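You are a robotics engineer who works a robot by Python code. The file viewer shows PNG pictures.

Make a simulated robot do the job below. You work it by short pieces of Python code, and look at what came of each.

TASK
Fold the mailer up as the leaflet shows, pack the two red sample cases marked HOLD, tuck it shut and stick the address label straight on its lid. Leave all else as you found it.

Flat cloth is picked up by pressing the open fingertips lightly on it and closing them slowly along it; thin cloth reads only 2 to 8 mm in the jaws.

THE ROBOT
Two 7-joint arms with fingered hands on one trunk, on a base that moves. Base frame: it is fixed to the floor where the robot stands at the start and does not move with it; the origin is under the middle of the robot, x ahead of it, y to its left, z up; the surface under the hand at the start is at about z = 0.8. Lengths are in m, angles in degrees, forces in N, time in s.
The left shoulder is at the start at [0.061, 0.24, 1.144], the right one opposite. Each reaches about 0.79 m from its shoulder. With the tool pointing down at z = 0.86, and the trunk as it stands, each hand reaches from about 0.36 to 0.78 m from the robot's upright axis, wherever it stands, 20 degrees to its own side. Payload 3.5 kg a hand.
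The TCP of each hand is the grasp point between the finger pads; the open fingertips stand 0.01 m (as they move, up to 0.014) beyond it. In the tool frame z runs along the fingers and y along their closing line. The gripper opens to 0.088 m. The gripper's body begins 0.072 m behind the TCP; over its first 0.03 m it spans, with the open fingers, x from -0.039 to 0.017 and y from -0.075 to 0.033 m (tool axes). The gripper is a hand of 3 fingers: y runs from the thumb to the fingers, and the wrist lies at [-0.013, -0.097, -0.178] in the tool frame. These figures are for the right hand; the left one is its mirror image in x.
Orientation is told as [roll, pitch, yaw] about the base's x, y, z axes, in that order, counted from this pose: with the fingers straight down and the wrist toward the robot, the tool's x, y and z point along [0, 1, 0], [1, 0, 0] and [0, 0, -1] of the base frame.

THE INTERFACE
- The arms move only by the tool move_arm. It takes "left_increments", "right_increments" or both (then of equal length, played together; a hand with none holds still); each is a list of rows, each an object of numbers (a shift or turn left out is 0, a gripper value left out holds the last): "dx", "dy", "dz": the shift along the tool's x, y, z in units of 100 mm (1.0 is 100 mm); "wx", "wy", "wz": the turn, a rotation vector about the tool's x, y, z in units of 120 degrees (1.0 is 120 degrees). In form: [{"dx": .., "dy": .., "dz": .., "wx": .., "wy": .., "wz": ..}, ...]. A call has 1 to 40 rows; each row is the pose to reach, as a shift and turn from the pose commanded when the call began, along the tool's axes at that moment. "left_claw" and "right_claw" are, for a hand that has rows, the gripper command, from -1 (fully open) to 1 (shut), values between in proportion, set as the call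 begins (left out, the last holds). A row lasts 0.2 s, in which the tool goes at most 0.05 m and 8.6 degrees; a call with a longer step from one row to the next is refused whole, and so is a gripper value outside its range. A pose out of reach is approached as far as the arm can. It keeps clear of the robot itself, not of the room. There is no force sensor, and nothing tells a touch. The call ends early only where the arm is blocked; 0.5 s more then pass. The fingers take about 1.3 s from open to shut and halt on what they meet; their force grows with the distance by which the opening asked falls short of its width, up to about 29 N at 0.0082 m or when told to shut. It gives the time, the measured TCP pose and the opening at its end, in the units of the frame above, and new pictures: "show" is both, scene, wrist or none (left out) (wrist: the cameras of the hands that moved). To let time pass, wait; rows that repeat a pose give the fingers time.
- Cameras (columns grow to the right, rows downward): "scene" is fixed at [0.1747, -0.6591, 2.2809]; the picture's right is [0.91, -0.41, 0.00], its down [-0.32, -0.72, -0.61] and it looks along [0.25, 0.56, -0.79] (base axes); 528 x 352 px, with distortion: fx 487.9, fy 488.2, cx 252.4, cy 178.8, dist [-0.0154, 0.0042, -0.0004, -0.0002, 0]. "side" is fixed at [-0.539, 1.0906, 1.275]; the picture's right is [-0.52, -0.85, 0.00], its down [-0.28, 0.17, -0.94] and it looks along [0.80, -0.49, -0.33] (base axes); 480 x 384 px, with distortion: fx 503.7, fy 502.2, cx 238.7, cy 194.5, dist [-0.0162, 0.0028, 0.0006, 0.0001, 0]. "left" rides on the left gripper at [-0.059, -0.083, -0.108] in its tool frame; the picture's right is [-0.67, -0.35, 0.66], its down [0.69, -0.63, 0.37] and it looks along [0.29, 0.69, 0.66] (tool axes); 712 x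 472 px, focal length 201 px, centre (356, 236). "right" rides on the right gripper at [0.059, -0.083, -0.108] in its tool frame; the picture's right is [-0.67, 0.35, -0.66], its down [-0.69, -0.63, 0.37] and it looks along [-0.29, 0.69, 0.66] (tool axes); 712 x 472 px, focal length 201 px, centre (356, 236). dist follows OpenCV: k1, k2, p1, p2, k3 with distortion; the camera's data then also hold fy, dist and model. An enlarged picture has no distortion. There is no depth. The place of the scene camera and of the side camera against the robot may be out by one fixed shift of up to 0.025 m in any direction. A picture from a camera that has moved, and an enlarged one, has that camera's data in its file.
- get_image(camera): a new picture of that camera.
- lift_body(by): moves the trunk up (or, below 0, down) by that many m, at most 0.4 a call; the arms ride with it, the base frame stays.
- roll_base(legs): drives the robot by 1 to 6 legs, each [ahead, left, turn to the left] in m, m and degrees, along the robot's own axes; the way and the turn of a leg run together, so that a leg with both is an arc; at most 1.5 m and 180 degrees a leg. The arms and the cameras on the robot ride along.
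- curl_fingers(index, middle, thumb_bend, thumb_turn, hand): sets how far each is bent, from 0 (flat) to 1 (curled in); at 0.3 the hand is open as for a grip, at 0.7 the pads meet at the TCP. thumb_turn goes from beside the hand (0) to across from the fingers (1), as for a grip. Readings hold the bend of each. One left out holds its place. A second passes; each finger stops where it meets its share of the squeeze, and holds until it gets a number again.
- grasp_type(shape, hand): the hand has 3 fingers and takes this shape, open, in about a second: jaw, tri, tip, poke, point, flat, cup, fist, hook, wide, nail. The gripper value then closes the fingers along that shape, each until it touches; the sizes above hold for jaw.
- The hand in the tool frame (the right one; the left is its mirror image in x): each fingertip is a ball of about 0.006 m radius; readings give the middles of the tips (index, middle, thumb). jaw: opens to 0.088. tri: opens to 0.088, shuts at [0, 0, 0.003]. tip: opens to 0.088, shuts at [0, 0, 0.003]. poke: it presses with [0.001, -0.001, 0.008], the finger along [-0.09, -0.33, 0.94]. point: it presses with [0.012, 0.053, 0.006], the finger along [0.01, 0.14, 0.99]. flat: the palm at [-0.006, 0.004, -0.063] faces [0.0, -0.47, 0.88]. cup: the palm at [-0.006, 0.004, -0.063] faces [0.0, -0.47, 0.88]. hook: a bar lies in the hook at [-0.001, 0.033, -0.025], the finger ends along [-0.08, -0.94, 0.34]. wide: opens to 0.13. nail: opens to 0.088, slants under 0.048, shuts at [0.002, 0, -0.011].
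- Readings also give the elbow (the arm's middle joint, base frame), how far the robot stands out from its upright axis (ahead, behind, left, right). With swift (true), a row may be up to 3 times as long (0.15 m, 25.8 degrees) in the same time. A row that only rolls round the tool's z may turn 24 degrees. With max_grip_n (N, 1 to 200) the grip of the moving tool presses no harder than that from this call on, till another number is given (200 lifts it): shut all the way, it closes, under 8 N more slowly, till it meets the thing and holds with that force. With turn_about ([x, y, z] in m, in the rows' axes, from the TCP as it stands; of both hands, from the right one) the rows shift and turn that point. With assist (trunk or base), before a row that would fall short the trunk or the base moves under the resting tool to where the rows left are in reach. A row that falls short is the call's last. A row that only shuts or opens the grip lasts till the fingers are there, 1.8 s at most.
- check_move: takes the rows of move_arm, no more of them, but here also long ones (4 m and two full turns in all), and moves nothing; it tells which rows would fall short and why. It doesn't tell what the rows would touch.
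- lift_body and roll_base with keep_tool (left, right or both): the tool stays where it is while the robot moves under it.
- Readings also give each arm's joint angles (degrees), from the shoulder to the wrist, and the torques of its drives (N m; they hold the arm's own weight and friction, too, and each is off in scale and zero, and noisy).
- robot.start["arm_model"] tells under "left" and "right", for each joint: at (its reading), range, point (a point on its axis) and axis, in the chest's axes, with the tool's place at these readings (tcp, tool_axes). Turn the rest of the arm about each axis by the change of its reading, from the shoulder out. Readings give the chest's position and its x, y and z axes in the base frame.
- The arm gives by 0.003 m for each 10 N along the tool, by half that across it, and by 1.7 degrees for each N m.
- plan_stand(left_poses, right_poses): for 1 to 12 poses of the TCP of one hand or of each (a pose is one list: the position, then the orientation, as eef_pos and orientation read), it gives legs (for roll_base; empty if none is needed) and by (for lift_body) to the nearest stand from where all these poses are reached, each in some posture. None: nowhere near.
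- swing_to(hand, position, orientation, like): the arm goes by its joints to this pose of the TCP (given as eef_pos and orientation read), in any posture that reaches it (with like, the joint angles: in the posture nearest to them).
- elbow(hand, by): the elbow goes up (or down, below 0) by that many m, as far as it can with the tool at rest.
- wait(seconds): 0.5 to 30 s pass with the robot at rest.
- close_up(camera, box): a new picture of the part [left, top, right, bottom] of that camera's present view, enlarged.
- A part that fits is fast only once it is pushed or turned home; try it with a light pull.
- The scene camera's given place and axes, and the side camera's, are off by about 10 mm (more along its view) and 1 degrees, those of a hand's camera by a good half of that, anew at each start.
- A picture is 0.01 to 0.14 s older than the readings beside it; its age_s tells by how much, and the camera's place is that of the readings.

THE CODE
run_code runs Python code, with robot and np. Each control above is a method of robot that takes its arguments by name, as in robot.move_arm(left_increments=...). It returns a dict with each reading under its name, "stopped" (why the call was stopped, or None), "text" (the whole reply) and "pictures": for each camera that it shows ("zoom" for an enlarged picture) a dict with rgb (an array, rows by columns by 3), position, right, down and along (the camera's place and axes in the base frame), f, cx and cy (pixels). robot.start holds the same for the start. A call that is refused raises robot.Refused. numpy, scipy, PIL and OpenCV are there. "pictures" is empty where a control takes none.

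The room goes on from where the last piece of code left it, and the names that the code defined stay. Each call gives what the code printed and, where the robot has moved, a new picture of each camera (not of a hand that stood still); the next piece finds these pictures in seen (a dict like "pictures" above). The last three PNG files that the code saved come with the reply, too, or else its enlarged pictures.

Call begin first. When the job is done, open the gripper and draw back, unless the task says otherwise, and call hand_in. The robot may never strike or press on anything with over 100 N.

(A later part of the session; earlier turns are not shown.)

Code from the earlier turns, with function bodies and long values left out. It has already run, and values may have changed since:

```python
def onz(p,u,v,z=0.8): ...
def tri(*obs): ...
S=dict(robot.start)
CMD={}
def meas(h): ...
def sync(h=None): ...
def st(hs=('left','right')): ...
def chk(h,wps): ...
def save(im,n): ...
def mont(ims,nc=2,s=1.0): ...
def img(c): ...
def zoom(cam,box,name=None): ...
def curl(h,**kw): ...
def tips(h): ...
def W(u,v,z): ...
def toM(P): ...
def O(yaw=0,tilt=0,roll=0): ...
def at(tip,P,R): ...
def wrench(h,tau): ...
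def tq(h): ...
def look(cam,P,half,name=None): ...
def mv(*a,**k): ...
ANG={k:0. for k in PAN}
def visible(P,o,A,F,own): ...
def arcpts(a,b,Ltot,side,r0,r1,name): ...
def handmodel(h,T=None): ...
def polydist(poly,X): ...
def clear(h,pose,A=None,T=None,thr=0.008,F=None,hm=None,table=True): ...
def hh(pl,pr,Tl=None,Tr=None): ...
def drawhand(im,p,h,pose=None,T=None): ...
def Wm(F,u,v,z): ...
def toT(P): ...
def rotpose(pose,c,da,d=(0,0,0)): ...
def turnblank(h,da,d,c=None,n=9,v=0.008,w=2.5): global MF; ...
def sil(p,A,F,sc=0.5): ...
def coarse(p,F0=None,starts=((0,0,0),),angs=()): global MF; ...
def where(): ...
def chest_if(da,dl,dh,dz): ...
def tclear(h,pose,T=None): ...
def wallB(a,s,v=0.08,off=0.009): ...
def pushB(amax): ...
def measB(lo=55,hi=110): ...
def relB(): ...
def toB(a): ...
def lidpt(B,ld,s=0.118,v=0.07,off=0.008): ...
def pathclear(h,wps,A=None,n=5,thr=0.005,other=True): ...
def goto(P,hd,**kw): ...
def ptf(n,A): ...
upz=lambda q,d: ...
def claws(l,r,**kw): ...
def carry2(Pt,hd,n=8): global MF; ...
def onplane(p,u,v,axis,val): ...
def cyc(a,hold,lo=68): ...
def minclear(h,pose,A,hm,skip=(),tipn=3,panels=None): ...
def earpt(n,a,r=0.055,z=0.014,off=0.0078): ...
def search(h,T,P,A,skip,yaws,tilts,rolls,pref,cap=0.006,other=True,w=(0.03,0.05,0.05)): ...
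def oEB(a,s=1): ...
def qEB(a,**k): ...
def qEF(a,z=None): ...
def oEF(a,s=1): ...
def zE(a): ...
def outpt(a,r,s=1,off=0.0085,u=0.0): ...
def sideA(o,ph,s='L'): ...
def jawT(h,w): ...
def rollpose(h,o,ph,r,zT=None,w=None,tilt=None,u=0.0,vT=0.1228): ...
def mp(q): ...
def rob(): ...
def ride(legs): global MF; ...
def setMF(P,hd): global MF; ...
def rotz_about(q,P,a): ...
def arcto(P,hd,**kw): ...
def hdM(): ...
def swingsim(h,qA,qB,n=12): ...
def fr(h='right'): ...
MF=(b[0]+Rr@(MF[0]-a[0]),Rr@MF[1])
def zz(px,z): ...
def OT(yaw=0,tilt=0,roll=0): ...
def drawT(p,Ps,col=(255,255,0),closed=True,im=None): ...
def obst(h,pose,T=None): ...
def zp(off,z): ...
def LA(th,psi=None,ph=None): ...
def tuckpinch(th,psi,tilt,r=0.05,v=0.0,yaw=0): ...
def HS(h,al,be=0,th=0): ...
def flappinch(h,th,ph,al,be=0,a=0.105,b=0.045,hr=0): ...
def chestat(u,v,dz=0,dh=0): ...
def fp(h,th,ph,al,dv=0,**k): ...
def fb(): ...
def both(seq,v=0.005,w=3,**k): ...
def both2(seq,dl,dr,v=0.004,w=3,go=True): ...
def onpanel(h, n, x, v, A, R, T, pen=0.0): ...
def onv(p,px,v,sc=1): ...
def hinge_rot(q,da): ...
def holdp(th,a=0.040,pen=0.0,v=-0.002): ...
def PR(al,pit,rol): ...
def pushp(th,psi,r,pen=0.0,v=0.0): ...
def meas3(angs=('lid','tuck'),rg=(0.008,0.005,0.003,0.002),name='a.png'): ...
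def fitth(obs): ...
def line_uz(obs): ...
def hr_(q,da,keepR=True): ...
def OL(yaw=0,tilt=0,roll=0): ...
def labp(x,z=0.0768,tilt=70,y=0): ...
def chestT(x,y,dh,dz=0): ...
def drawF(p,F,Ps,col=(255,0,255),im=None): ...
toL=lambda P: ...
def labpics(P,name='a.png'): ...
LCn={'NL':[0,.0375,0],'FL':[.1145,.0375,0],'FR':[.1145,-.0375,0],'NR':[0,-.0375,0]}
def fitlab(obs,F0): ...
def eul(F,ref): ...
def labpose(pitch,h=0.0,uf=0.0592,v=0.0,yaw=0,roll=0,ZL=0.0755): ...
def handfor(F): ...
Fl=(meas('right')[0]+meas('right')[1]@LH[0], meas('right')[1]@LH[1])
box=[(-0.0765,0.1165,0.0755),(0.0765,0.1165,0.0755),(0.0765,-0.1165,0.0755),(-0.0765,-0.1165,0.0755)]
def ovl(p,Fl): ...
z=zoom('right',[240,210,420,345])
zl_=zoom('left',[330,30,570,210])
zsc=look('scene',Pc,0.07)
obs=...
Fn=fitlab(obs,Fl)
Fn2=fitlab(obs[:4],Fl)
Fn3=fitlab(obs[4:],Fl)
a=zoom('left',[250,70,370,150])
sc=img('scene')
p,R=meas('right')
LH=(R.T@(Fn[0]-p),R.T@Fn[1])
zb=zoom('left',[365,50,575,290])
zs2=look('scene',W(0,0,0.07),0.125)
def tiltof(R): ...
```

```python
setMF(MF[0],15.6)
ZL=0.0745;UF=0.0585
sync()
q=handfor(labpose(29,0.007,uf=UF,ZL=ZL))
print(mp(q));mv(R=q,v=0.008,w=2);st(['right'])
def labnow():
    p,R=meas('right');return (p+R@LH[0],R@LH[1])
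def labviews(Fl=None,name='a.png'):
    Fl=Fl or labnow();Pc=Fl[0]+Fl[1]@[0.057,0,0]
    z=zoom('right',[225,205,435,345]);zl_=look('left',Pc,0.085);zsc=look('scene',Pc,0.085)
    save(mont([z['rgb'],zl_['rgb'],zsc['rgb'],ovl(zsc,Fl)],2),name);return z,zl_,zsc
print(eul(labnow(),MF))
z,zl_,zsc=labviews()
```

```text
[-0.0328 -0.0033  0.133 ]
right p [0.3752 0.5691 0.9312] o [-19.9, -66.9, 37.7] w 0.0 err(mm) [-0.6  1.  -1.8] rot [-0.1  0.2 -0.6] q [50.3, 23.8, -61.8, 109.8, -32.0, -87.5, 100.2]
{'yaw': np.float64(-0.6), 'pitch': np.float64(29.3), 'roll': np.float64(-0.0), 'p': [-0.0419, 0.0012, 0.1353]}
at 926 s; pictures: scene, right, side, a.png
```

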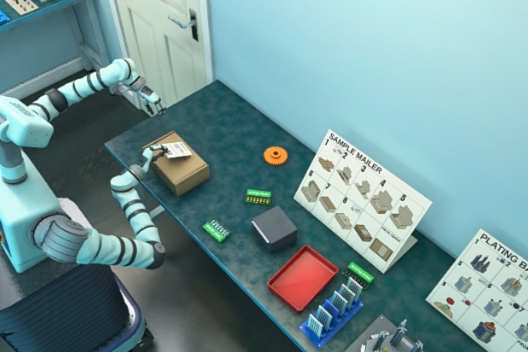

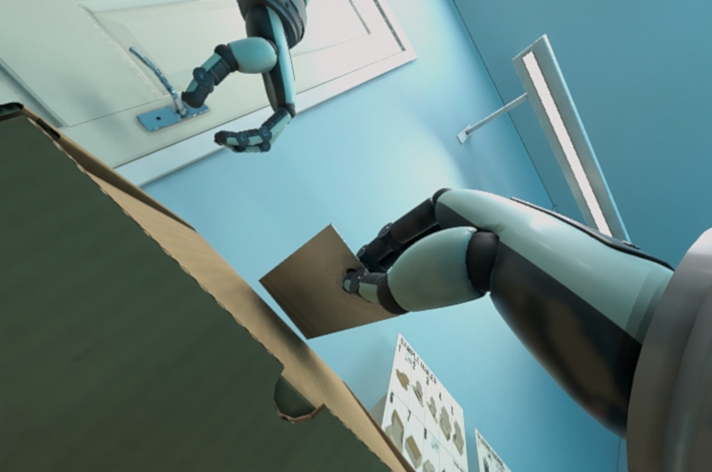

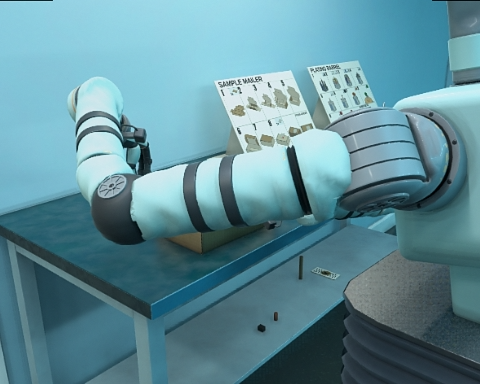

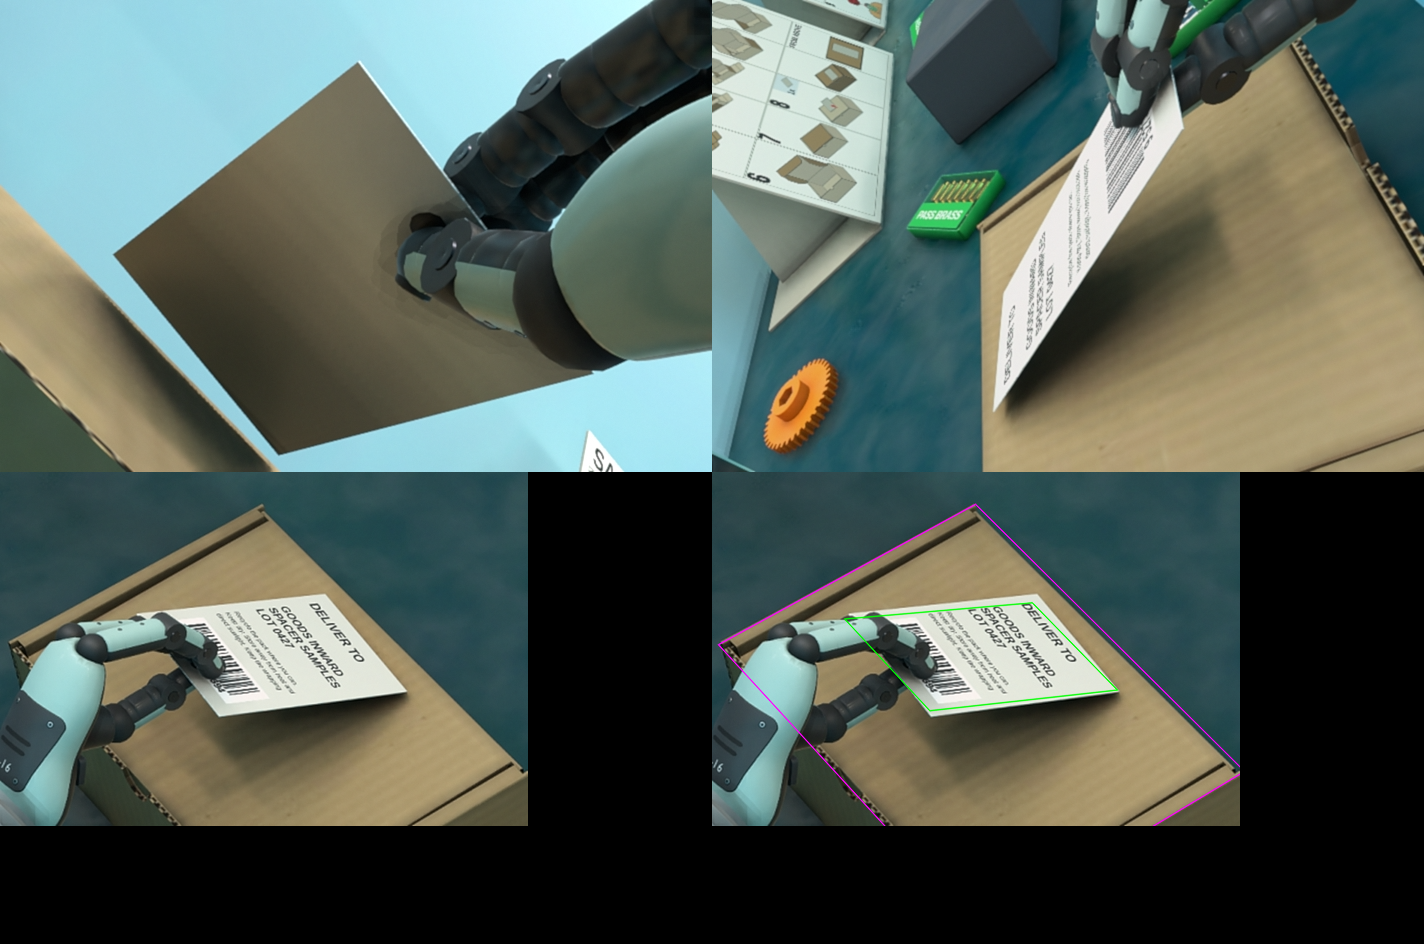

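```python
obs=[(z,'NL',(359,62)),(z,'FL',(114,255)),(z,'FR',(279,454)),(zl_,'FL',(281,412)),(zl_,'FR',(292,293)),(zl_,'NL',(471,127)),
     (zsc,'NL',(136,141)),(zsc,'FL',(325,122)),(zsc,'FR',(407,221)),(zsc,'NR',(219,244))]
Fl=labnow()
Fn=fitlab(obs,Fl);print(eul(Fn,MF))
print({k:np.round(toM(Fn[0]+Fn[1]@LCn[k]),4) for k in LCn})
Fn2=fitlab(obs[:6],Fl);print(eul(Fn2,MF))
Fn3=fitlab(obs[6:],Fl);print(eul(Fn3,MF))
print(S['right_fingertips'],S['right_bend'])
```

```text
res mm [ 0.2  0.  -0.2  0.4 -0.6  0.3 -0.6 -0.4 -0.9  0.4 -0.7 -0.3 -0.2  0.6  0.1  0.7 -0.4 -0.5 -1.1 -0.1]
{'yaw': np.float64(-0.9), 'pitch': np.float64(28.2), 'roll': np.float64(4.3), 'p': [-0.0417, 0.0001, 0.1357]}
{'NL': array([-0.0398,  0.0374,  0.1382]), 'FL': array([0.0611, 0.0358, 0.084 ]), 'FR': array([ 0.0572, -0.0389,  0.0791]), 'NR': array([-0.0436, -0.0373,  0.1333])}
res mm [-0.1 -0.4 -0.3  0.3 -0.4  0.2 -0.3 -0.5 -0.5 -0.   0.2 -0.2]
{'yaw': np.float64(-1.2), 'pitch': np.float64(28.0), 'roll': np.float64(4.1), 'p': [-0.0425, 0.0007, 0.1355]}
res mm [ 0.1 -0.1 -0.1  0.1  0.1 -0.1 -0.1  0.1]
{'yaw': np.float64(-0.1), 'pitch': np.float64(28.9), 'roll': np.float64(5.3), 'p': [-0.0453, -0.0095, 0.1468]}
[[0.0034, 0.0042, 0.0029], [-0.0079, 0.0007, 0.0036], [0.0012, -0.0054, 0.0015]] [0.71, 0.71, 0.7, 1.0]
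at 926 s; pictures: none, as the robot has not moved
```

```python
p,R=meas('right');LH=(R.T@(Fn[0]-p),R.T@Fn[1])
PIN=np.array([0,-0.001,0.003])
pinL=(PIN-LH[0])@LH[1];print('pinch in label',pinL)
def pinpose(pitch,R,uf=UF,v=0,yaw=0):
    F=labpose(pitch,0,uf=uf,v=v,yaw=yaw,ZL=ZL);return at(PIN,F[0]+F[1]@pinL,R)
sync();R0=CMD['right'][1]
for pit in (28,22,18,15,13,11):
    q=pinpose(pit,R0);print(pit,mp(q),tclear('right',q),clear('right',q,table=False))
t0=tq('right')
mv(R=[pinpose(28,R0),pinpose(25,R0),pinpose(22,R0)],v=0.003,w=2);st(['right']);fr('right')
z,zl_,zsc=labviews(labpose(22,0,uf=UF,ZL=ZL))
```

```text
pinch in label [ 0.0129 -0.0022 -0.0004]
28 [-0.0338 -0.0021  0.1239] ('cam', 61) []
22 [-0.0383 -0.0021  0.1143] ('cam', 55) []
18 [-0.0407 -0.0021  0.1076] ('cam', 52) []
15 [-0.0422 -0.0021  0.1025] ('cam', 49) []
13 [-0.043  -0.0021  0.099 ] ('cam', 47) []
11 [-0.0438 -0.0021  0.0956] ('cam', 45) ['thumb-F 7', 'thumb-lid 8']
right p [0.3704 0.5679 0.915 ] o [-21.0, -67.2, 38.8] w 0.0 err(mm) [0.2 0.1 0.7] rot [  4.6 -69.1  21.7] q [49.3, 23.9, -64.0, 108.2, -34.3, -88.0, 103.1]
w 0.0 tips [[-0.0396, 0.0032, 0.1177], [-0.0364, -0.0093, 0.1219], [-0.033, -0.0019, 0.1122]] F [ 0.1 -0.8 -0.1]
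at 928 s; pictures: scene, right, side, a.png
```

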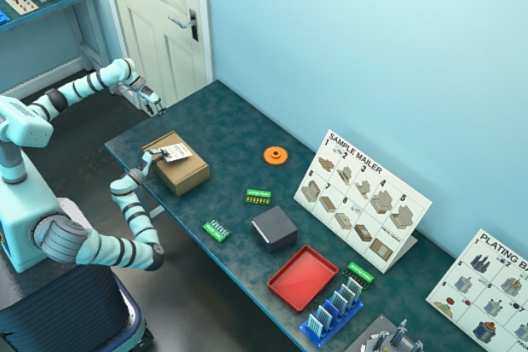

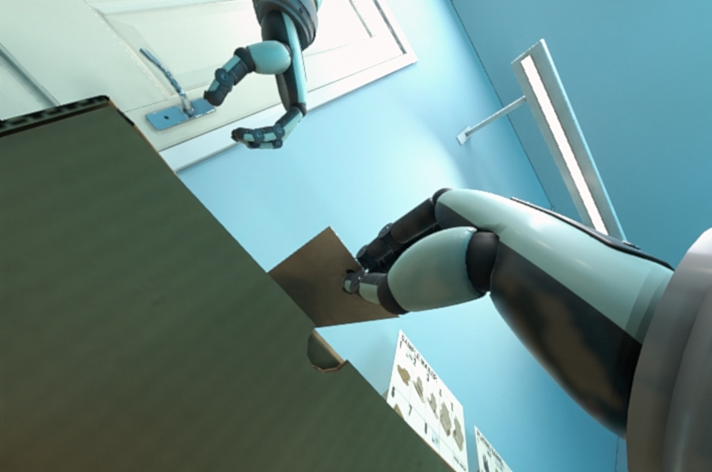

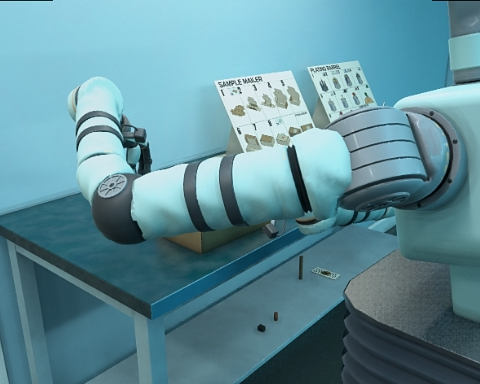

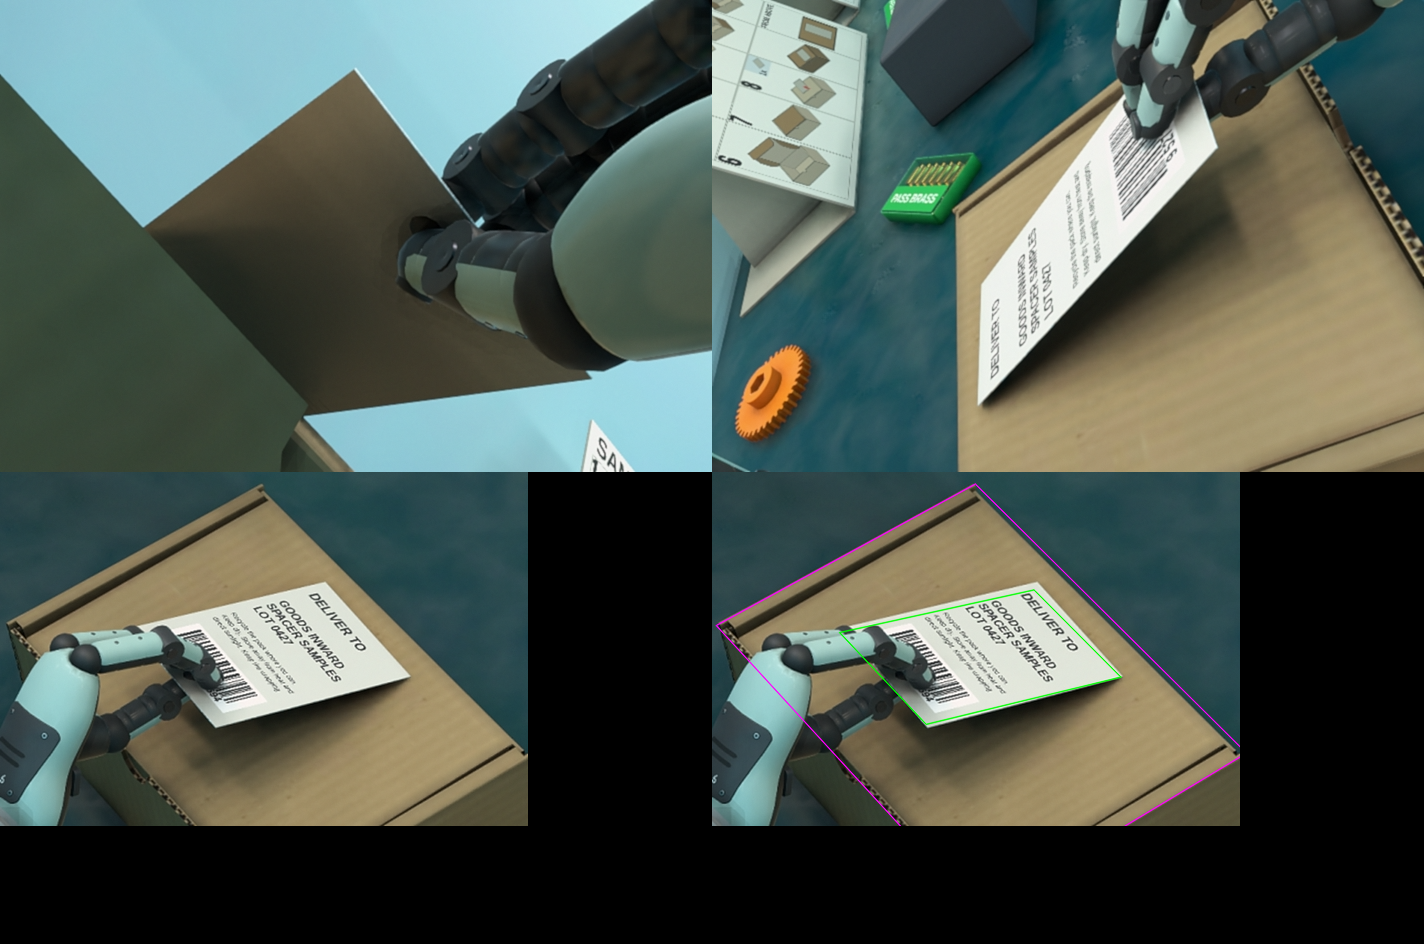

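```python
RH=R0.copy()
R0=np.array([[0,1,0],[1,0,0],[0,0,-1.]]).T
import types
used={}
def names(c):
    s=set(c.co_names)
    for k in c.co_consts:
        if isinstance(k,types.CodeType): s|=names(k)
    return s
for n,f in list(globals().items()):
    if isinstance(f,types.FunctionType) and f.__globals__ is globals():
        for g in names(f.__code__):
            if g in ('box','lab','a','b','sc','q','p','R','z','PIN','ZL','UF','RH','Fl','Fn','Pc','obs','zb','h','pit','zt','n','f'): used.setdefault(g,[]).append(n)
print(used)
st()
```

```text
{'RH': ['holdp'], 'box': ['ovl'], 'lab': ['ovl'], 'PIN': ['pinpose'], 'ZL': ['pinpose']}
left p [0.3996 0.7555 0.9484] o [0.0, -5.2, -46.7] w 0.0198 err(mm) [ 0.  -0.2  0.1] rot [0. 0. 0.] q [68.8, 49.6, -29.4, 78.2, 114.0, -89.4, -4.0]
right p [0.3704 0.5679 0.915 ] o [-21.0, -67.2, 38.8] w 0.0 err(mm) [0.2 0.1 0.7] rot [-0.2 -0.5  0.1] q [49.3, 23.9, -64.0, 108.2, -34.3, -88.0, 103.1]
at 928 s; pictures: none, as the robot has not moved
```

```python
obs=[(z,'NL',(356,69)),(z,'NR',(592,378)),(zl_,'FL',(268,405)),(zl_,'FR',(269,285)),(zl_,'NL',(505,147)),
     (zsc,'FL',(325,111)),(zsc,'FR',(410,205)),(zsc,'NR',(216,255))]
Fl=labpose(22,0,uf=UF,ZL=ZL)
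Fn=fitlab(obs,Fl);print(eul(Fn,MF))
print({k:np.round(toM(Fn[0]+Fn[1]@LCn[k]),4) for k in LCn})
for zt in (0.8735,0.8755):
  print('left',[np.round(toM(onz(zl_,*q_,zt)),4)[:2].tolist() for q_ in [(268,405),(269,285),(245,212),(247,470)]])
  print('scene',[np.round(toM(onz(zsc,*q_,zt)),4)[:2].tolist() for q_ in [(325,111),(410,205),(268,26),(514,275)]])
```

```text
res mm [ 0.6  0.6  0.4 -0.3 -0.9  0.5 -0.3  0.7  0.1  0.   0.1  0.7  0.1 -0.  -1.1  0.1]
{'yaw': np.float64(-0.4), 'pitch': np.float64(20.8), 'roll': np.float64(2.3), 'p': [-0.0475, -0.0005, 0.1173]}
{'NL': array([-0.0467,  0.0369,  0.1187]), 'FL': array([0.0603, 0.0362, 0.078 ]), 'FR': array([ 0.0587, -0.0387,  0.0752]), 'NR': array([-0.0483, -0.038 ,  0.1159])}
left [[0.0623, 0.0311], [0.0595, -0.042], [0.0729, -0.1137], [0.0734, 0.0591]]
scene [[0.0625, 0.0408], [0.0592, -0.0374], [0.0735, 0.1081], [0.0719, -0.1061]]
left [[0.061, 0.0333], [0.0581, -0.0389], [0.0714, -0.1097], [0.0719, 0.061]]
scene [[0.0617, 0.0392], [0.0583, -0.039], [0.0726, 0.1063], [0.071, -0.1075]]
at 928 s; pictures: none, as the robot has not moved
```

```python
setMF(MF[0],15.4)
sync()
t0=tq('right')
mv(R=[pinpose(x,RH,v=0.0005) for x in (19,16,13,11)],v=0.003,w=2);st(['right']);fr('right')
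Fl=labpose(10,0,uf=UF,ZL=ZL)
z,zl_,zsc=labviews(Fl)
```

```text
right p [0.3658 0.5673 0.8946] o [-20.2, -66.9, 37.9] w 0.0 err(mm) [ 1.1  0.4 -1. ] rot [-0.1 -0.1 -0.1] q [47.4, 23.1, -65.1, 106.3, -37.1, -87.7, 105.3]
w 0.0 tips [[-0.0392, 0.0033, 0.097], [-0.0384, -0.0102, 0.0967], [-0.0432, -0.0021, 0.0889]] F [-0.8  1.  -0.6]
at 930 s; pictures: scene, right, side, a.png
```

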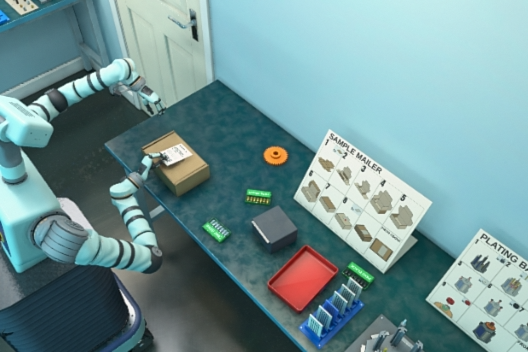

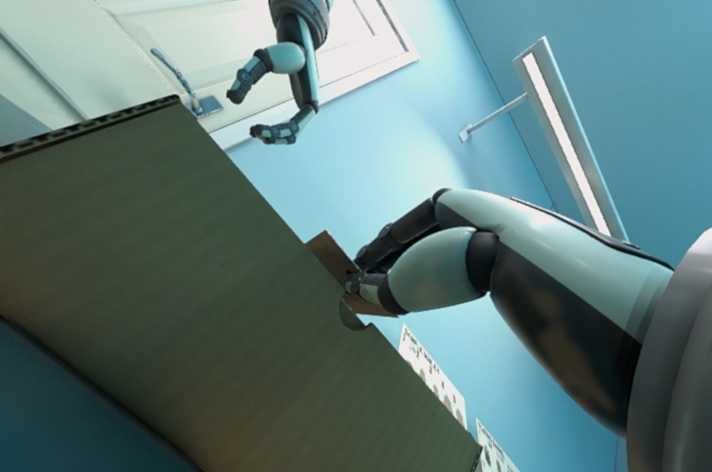

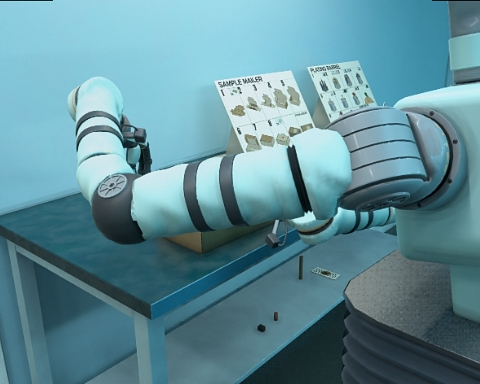

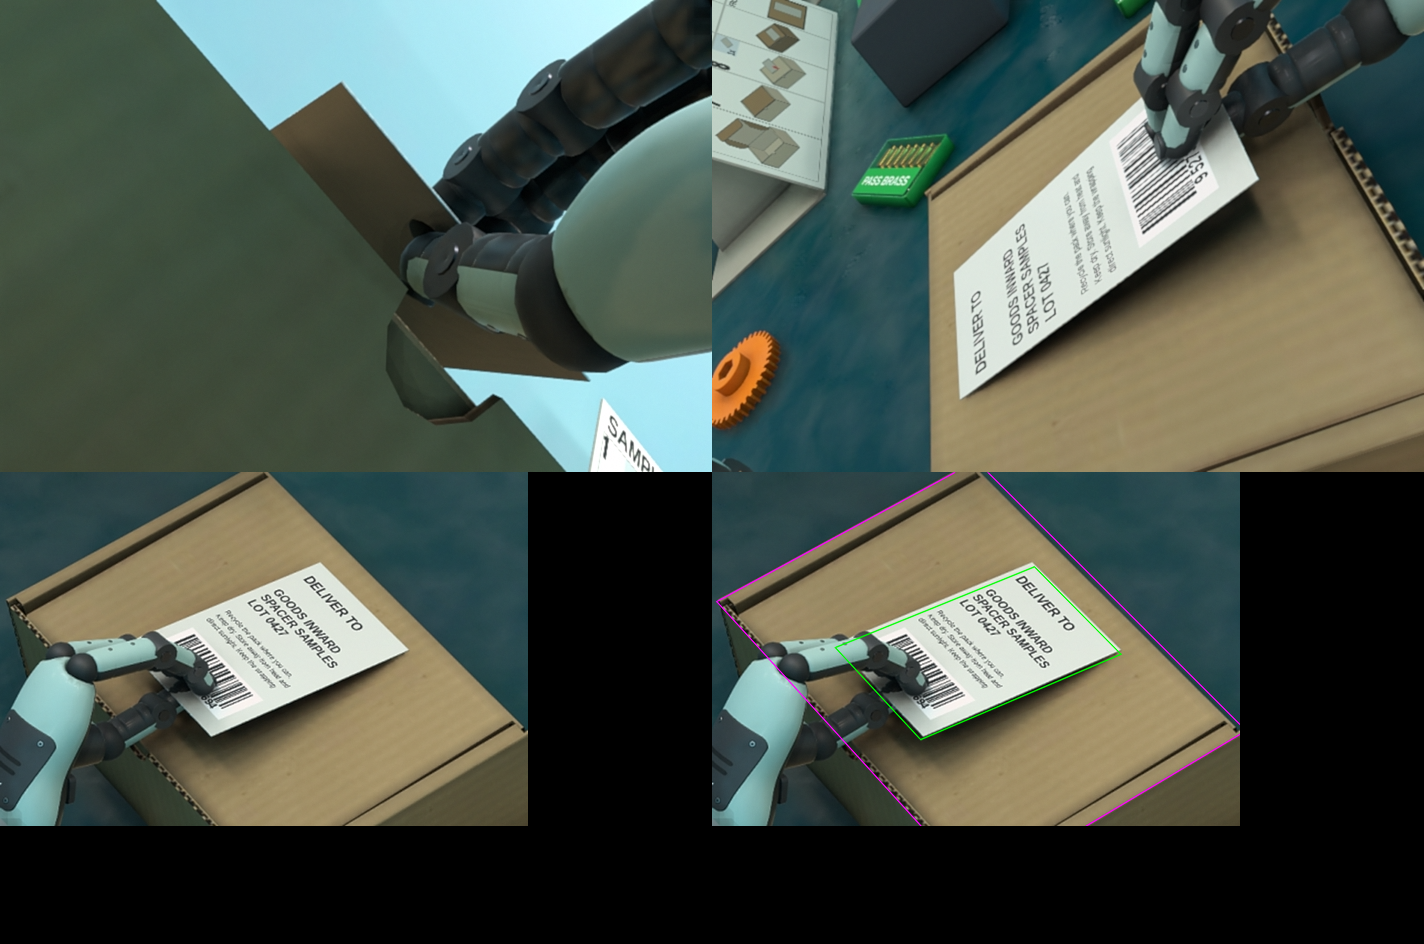

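```python
obs=[(z,'NL',(342,83)),(z,'NR',(590,381)),(zl_,'FL',(248,399)),(zl_,'FR',(242,273)),(zl_,'NL',(546,180)),
     (zsc,'FL',(320,91)),(zsc,'FR',(408,178)),(zsc,'NR',(212,264))]
Fn=fitlab(obs,Fl);print(eul(Fn,MF))
print({k:np.round(toM(Fn[0]+Fn[1]@LCn[k]),4) for k in LCn})
for zt in (0.8755,):
  print('left',[np.round(toM(onz(zl_,*q_,zt)),4)[:2].tolist() for q_ in [(248,399),(242,273),(217,200),(219,470)]])
  print('scene',[np.round(toM(onz(zsc,*q_,zt)),4)[:2].tolist() for q_ in [(320,91),(408,178),(268,4),(514,250)]])
Tc=np.array([[-0.005,0.006,0.003],[0.009,0.006,0.003],[0,-0.007,0.003]])
for yaw in (-62,-75,-90):
  for tilt in (5,15,25):
    Rl=O(yaw,tilt);ql=(W(0.042,0,0.09),Rl)
    print(yaw,tilt,hh(ql,meas('right'),Tl=Tc),np.round(toM(Tc@Rl.T+ql[0]),4).tolist())
```

```text
res mm [-0.2  0.1 -0.4 -0.2 -0.3  0.2 -0.9  0.5 -0.1 -0.9  0.1  0.7  0.2  0.1 -1.1  0.5]
{'yaw': np.float64(0.7), 'pitch': np.float64(10.1), 'roll': np.float64(-0.4), 'p': [-0.0539, -0.0003, 0.0953]}
{'NL': array([-0.0544,  0.0372,  0.095 ]), 'FL': array([0.0583, 0.0386, 0.0751]), 'FR': array([ 0.0593, -0.0363,  0.0756]), 'NR': array([-0.0534, -0.0378,  0.0956])}
left [[0.0576, 0.0391], [0.0583, -0.0362], [0.072, -0.1052], [0.072, 0.0667]]
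scene [[0.0584, 0.0391], [0.0591, -0.0361], [0.0718, 0.1058], [0.072, -0.1064]]
-62 5 (50, 'cam', 'index') [[0.0405, -0.0079, 0.0875], [0.0529, -0.0013, 0.0875], [0.0388, 0.0059, 0.0864]]
-62 15 (47, 'cam', 'index') [[0.0407, -0.0082, 0.0887], [0.053, -0.0016, 0.0887], [0.0392, 0.0053, 0.0853]]
-62 25 (49, 'cam', 'index') [[0.0407, -0.0083, 0.0898], [0.0531, -0.0017, 0.0898], [0.0396, 0.0045, 0.0843]]
-75 5 (63, 'thumb', 'index') [[0.0388, -0.0073, 0.0875], [0.0523, -0.0037, 0.0875], [0.0403, 0.0065, 0.0864]]
-75 15 (63, 'thumb', 'index') [[0.0389, -0.0076, 0.0887], [0.0524, -0.004, 0.0887], [0.0405, 0.0058, 0.0853]]
-75 25 (62, 'thumb', 'index') [[0.0389, -0.0078, 0.0898], [0.0524, -0.0041, 0.0898], [0.0407, 0.0049, 0.0843]]
-90 5 (62, 'index', 'middletip') [[0.037, -0.0062, 0.0875], [0.051, -0.0062, 0.0875], [0.042, 0.0067, 0.0864]]
-90 15 (62, 'index', 'middletip') [[0.037, -0.0066, 0.0887], [0.051, -0.0066, 0.0887], [0.042, 0.006, 0.0853]]
-90 25 (62, 'index', 'middletip') [[0.037, -0.0067, 0.0898], [0.051, -0.0067, 0.0898], [0.042, 0.0051, 0.0843]]
at 930 s; pictures: none, as the robot has not moved
```

```python
sync()
mv(R=(CMD['right'][0]+MF[1]@[0,0.001,0],CMD['right'][1]),v=0.002)
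Rl=O(-80,2)
Tl=np.array(S['left_fingertips'])
def labz(u): return 0.0755+max(0,(0.0588-u))*np.tan(np.radians(10.1))
ql=(W(0.043,0,0.105),Rl)
print(np.round(toM(Tl@Rl.T+ql[0]),4).tolist())
wps=[(W(0.043,0.08,0.15),O(-72,3)),(W(0.043,0.0,0.135),Rl),ql]
chk('left',wps+[(W(0.043,0,0.083),Rl)])
pathclear('left',wps)
```

```text
[[0.0411, -0.0166, 0.1021], [0.0546, -0.0134, 0.1018], [0.0401, 0.0155, 0.1012]]
every row is in reach
left fingertips at the last pose, as now bent (base frame): [[0.451, 0.574, 0.882], [0.463, 0.581, 0.882], [0.441, 0.605, 0.881]]
 seg 0 [] (96, 'index', 'index')
 seg 1 [] (73, 'indextip', 'middle')
 seg 2 [] (67, 'thumb', 'index')
at 930 s; pictures: scene, side
```

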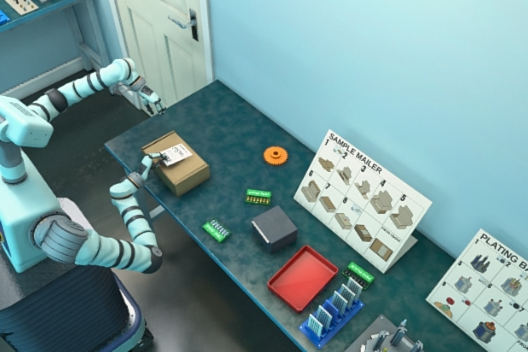

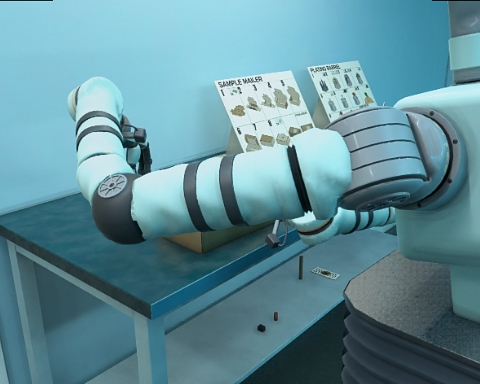

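```python
Rl=O(-80,0)
wps[1]=(wps[1][0],Rl);wps[2]=(W(0.043,0,0.098),Rl)
mv(L=wps[:2],v=0.025,w=5);mv(L=wps[2],v=0.012);st();print(np.round(toM(tips('left')),4).tolist())
zsc=look('scene',W(0,0,0.08),0.1);zl_=look('left',W(0.01,0,0.08),0.07)
save(mont([zsc['rgb'],zl_['rgb']],2),'a.png')
```

```text
left p [0.4479 0.5909 0.8979] o [-0.2, 0.0, -64.3] w 0.0198 err(mm) [-0.1 -0.6 -0.1] rot [-0.1  0.2  0.3] q [81.3, 24.4, -39.1, 56.9, 109.1, -90.6, -15.1]
right p [0.3659 0.5672 0.8943] o [-19.9, -66.9, 37.8] w 0.0 err(mm) [ 0.4 -1.1 -0.3] rot [0.1 0.1 0.2] q [47.4, 23.0, -65.2, 106.2, -37.2, -87.7, 105.3]
[[0.0409, -0.0171, 0.0944], [0.0544, -0.0138, 0.0942], [0.0397, 0.015, 0.0947]]
at 934 s; pictures: scene, left, side, a.png
```

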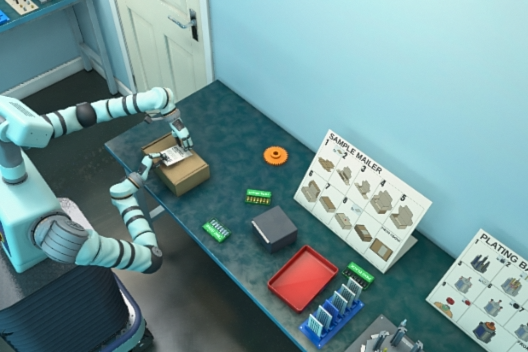

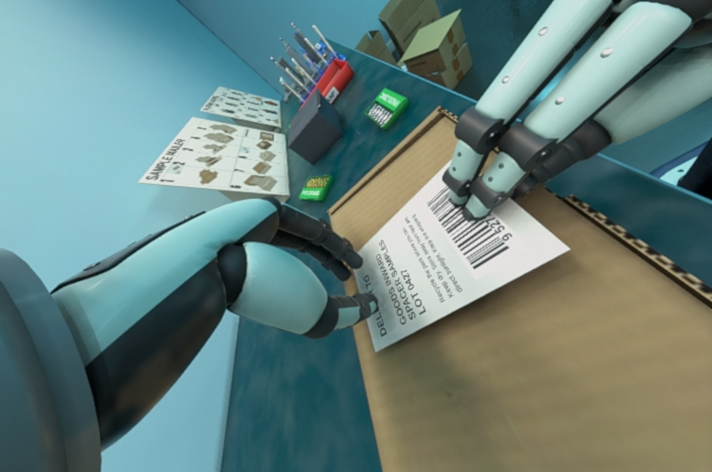

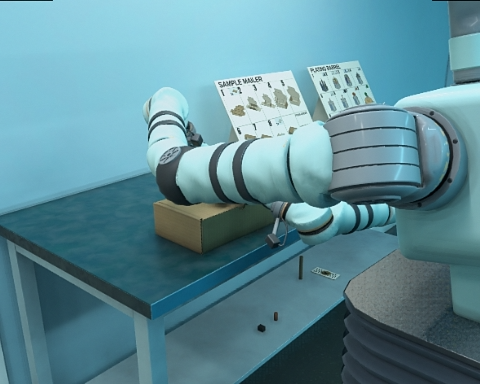

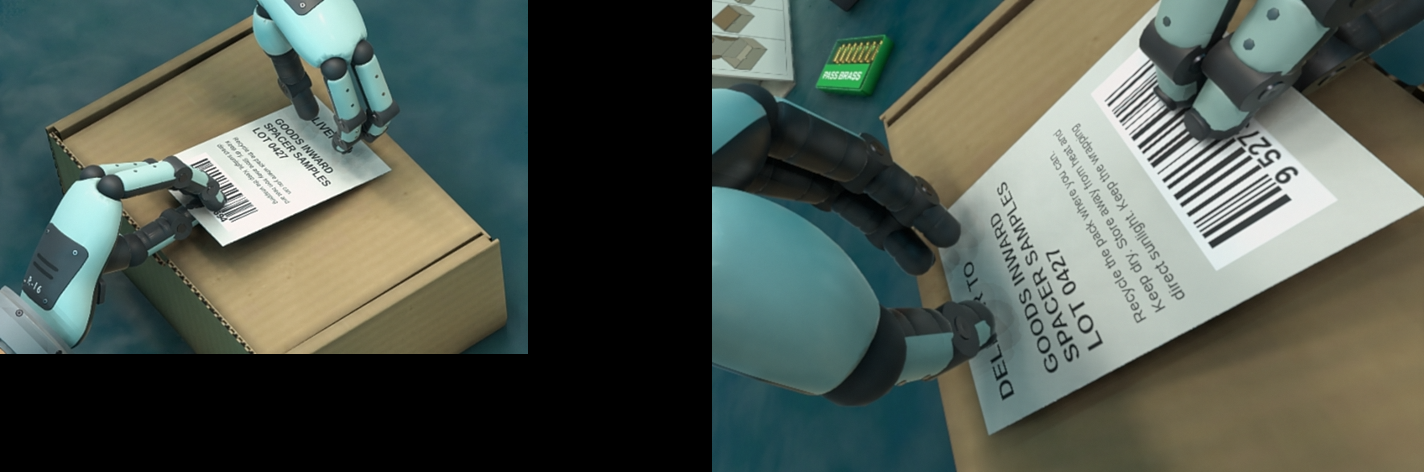

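```python
mv(L=upz(CMD['left'],-0.006),v=0.003);t0=tq('left');tr0=tq('right')
for i in range(4):
    mv(L=upz(CMD['left'],-0.0015),v=0.0015)
    F=wrench('left',tq('left')-t0)@MF[1]
    print(i,mp(CMD['left']),np.round(toM(tips('left')),4).tolist(),np.round(F,1),S['left_grip_width'])
    if abs(F[2])>3: break
zsc=look('scene',W(0,0,0.08),0.1);zl_=look('left',W(0.01,0,0.08),0.07)
save(mont([zsc['rgb'],zl_['rgb']],2),'a.png')
```

```text
0 [ 0.043  -0.      0.0905] [[0.0413, -0.018, 0.0889], [0.0548, -0.0147, 0.0887], [0.0401, 0.0141, 0.0892]] [-0.6  0.2  0.2] 0.0198
1 [ 0.043 -0.     0.089] [[0.041, -0.0178, 0.0871], [0.0545, -0.0146, 0.0869], [0.0398, 0.0143, 0.0874]] [ 0.8 -0.5 -0.7] 0.0198
2 [ 0.043  -0.      0.0875] [[0.0411, -0.018, 0.0869], [0.0546, -0.0147, 0.0867], [0.0399, 0.0141, 0.0872]] [ 0.9 -1.1 -4.6] 0.0198
at 936 s; pictures: scene, left, side, a.png
```

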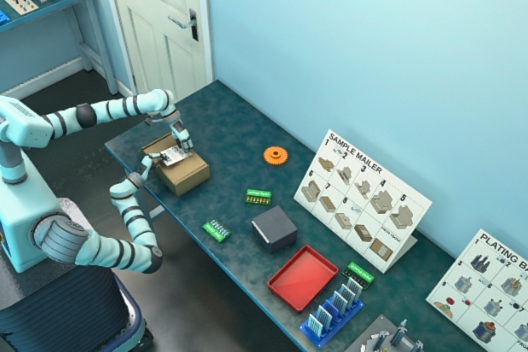

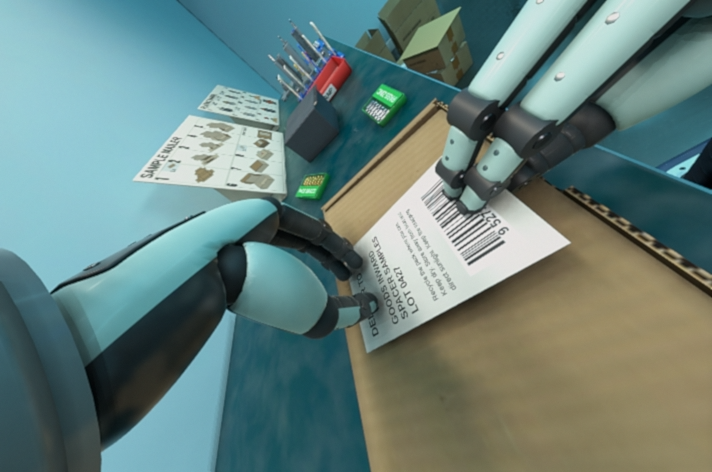

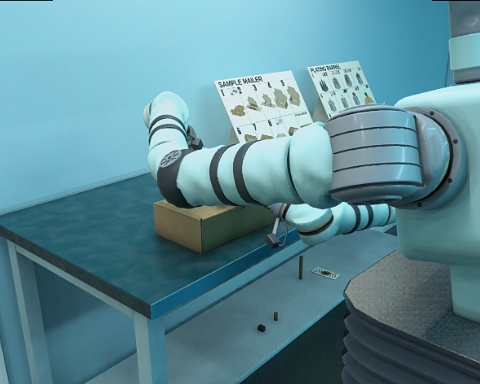

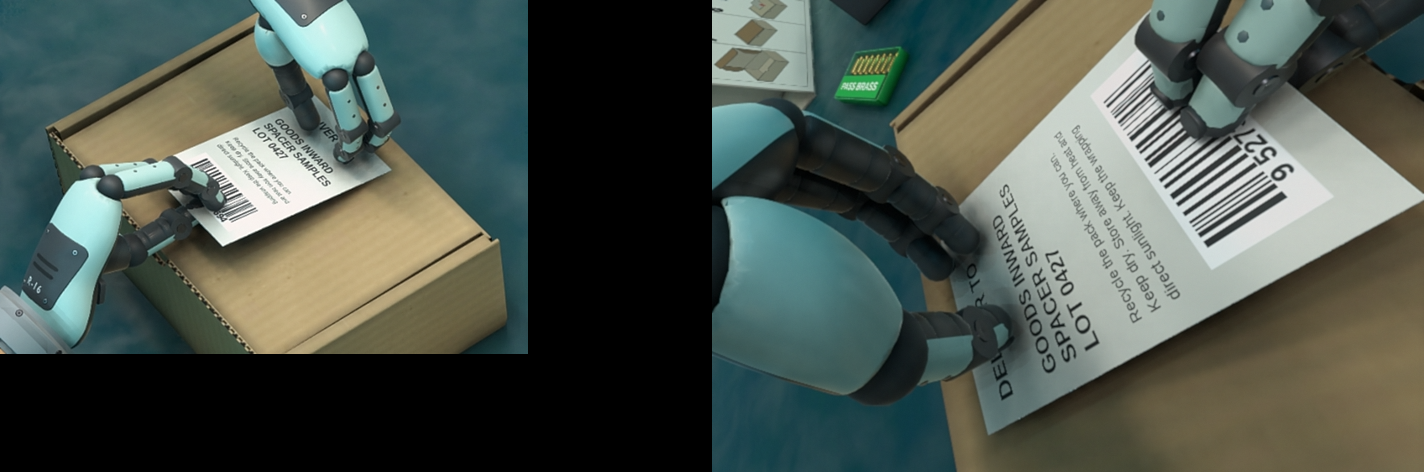

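```python
curl('right',index=0.55,middle=0.55)
print(S['right_bend'],np.round(toM(tips('right')),4).tolist())
print(np.round(toM(tips('left')),4).tolist(),np.round(wrench('left',tq('left')-t0)@MF[1],1))
zsc=look('scene',W(0,0,0.08),0.1);zl_=look('left',W(0.01,0,0.08),0.07)
save(mont([zsc['rgb'],zl_['rgb']],2),'a.png')
sync('right')
qo=(CMD['right'][0]+MF[1]@[-0.035,0,0.0],CMD['right'][1])
pathclear('right',[qo]);chk('right',[qo]);print(tclear('right',qo))
```

```text
[0.59, 0.57, 0.71, 1.0] [[-0.0336, 0.0035, 0.1096], [-0.0307, -0.0071, 0.1112], [-0.0421, -0.0029, 0.0877]]
[[0.0409, -0.0181, 0.0869], [0.0544, -0.0149, 0.0867], [0.0397, 0.0147, 0.0881]] [-0.3  0.6 -3. ]
 seg 0 [] (67, 'thumb', 'index')
every row is in reach
right fingertips at the last pose, as now bent (base frame): [[0.338, 0.566, 0.909], [0.344, 0.556, 0.911], [0.332, 0.557, 0.888]]
('cam', 73)
at 937 s; pictures: scene, right, side, a.png
```

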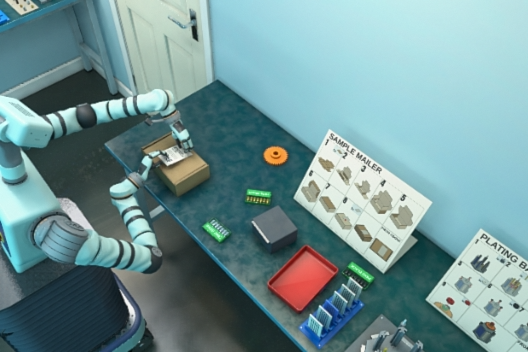

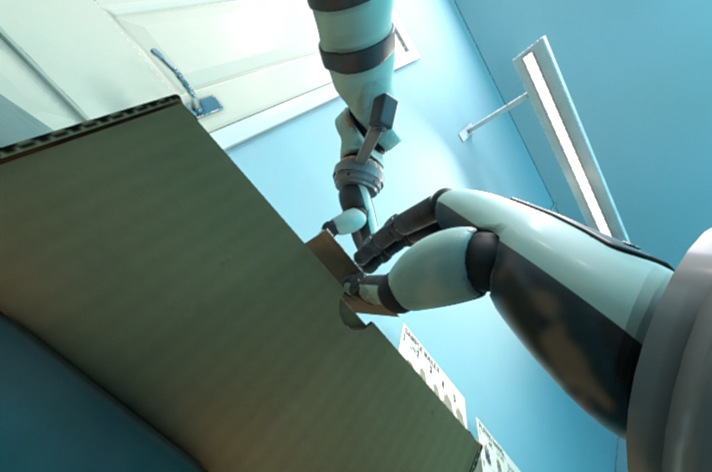

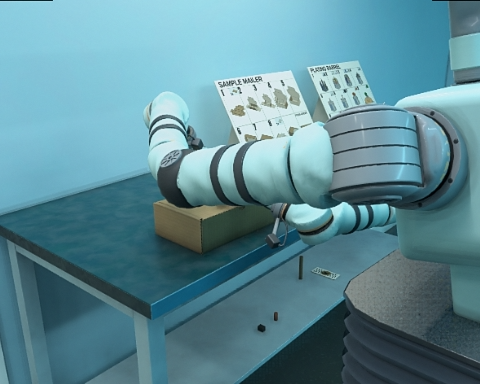

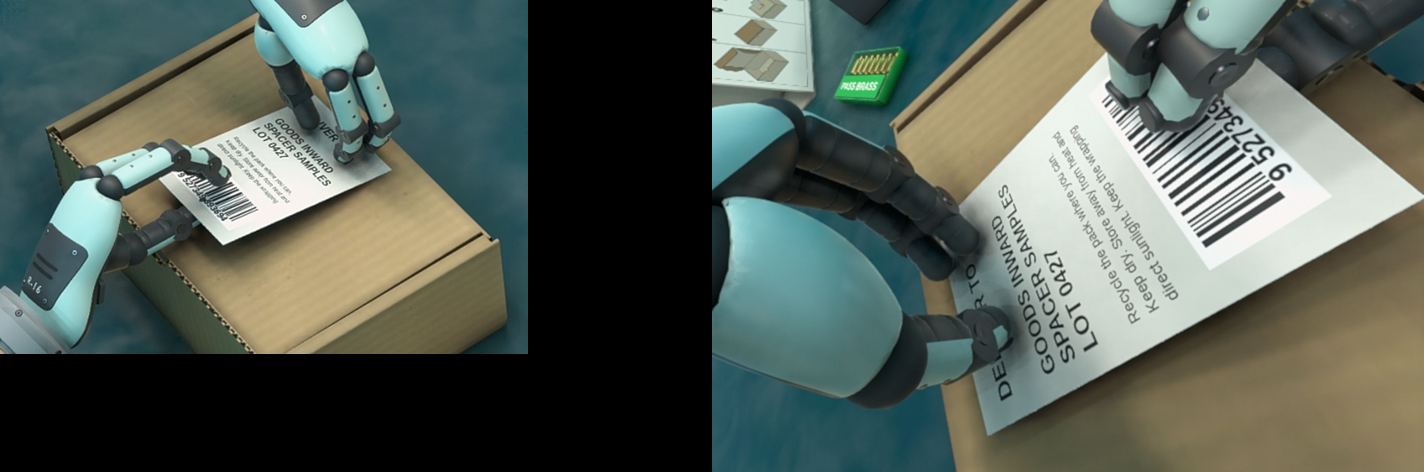

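```python
r0=CMD['right'];l0=CMD['left']
sh=lambda q_,du,dv=0,dz=0:(q_[0]+MF[1]@[du,dv,dz],q_[1])
mv(R=[sh(r0,-0.009),sh(r0,-0.02),sh(r0,-0.035)],L=[sh(l0,0,0,-0.0005),sh(l0,0,0,-0.0025),sh(l0,0,0,-0.003)],v=0.002)
print(np.round(toM(tips('left')),4).tolist(),np.round(wrench('left',tq('left')-t0)@MF[1],1))
zsc=look('scene',W(0,0,0.08),0.1);zl_=look('left',W(0.0,0,0.08),0.07)
Fflat=labpose(0,0,uf=UF,ZL=0.0755)
save(mont([zsc['rgb'],zl_['rgb'],ovl(zsc,Fflat),ovl(zl_,Fflat)],2),'a.png')
```

```text
[[0.0408, -0.0192, 0.083], [0.0543, -0.0158, 0.0843], [0.0401, 0.0157, 0.0847]] [-0.1  0.2  0.1]
at 941 s; pictures: scene, right, left, side, a.png
```

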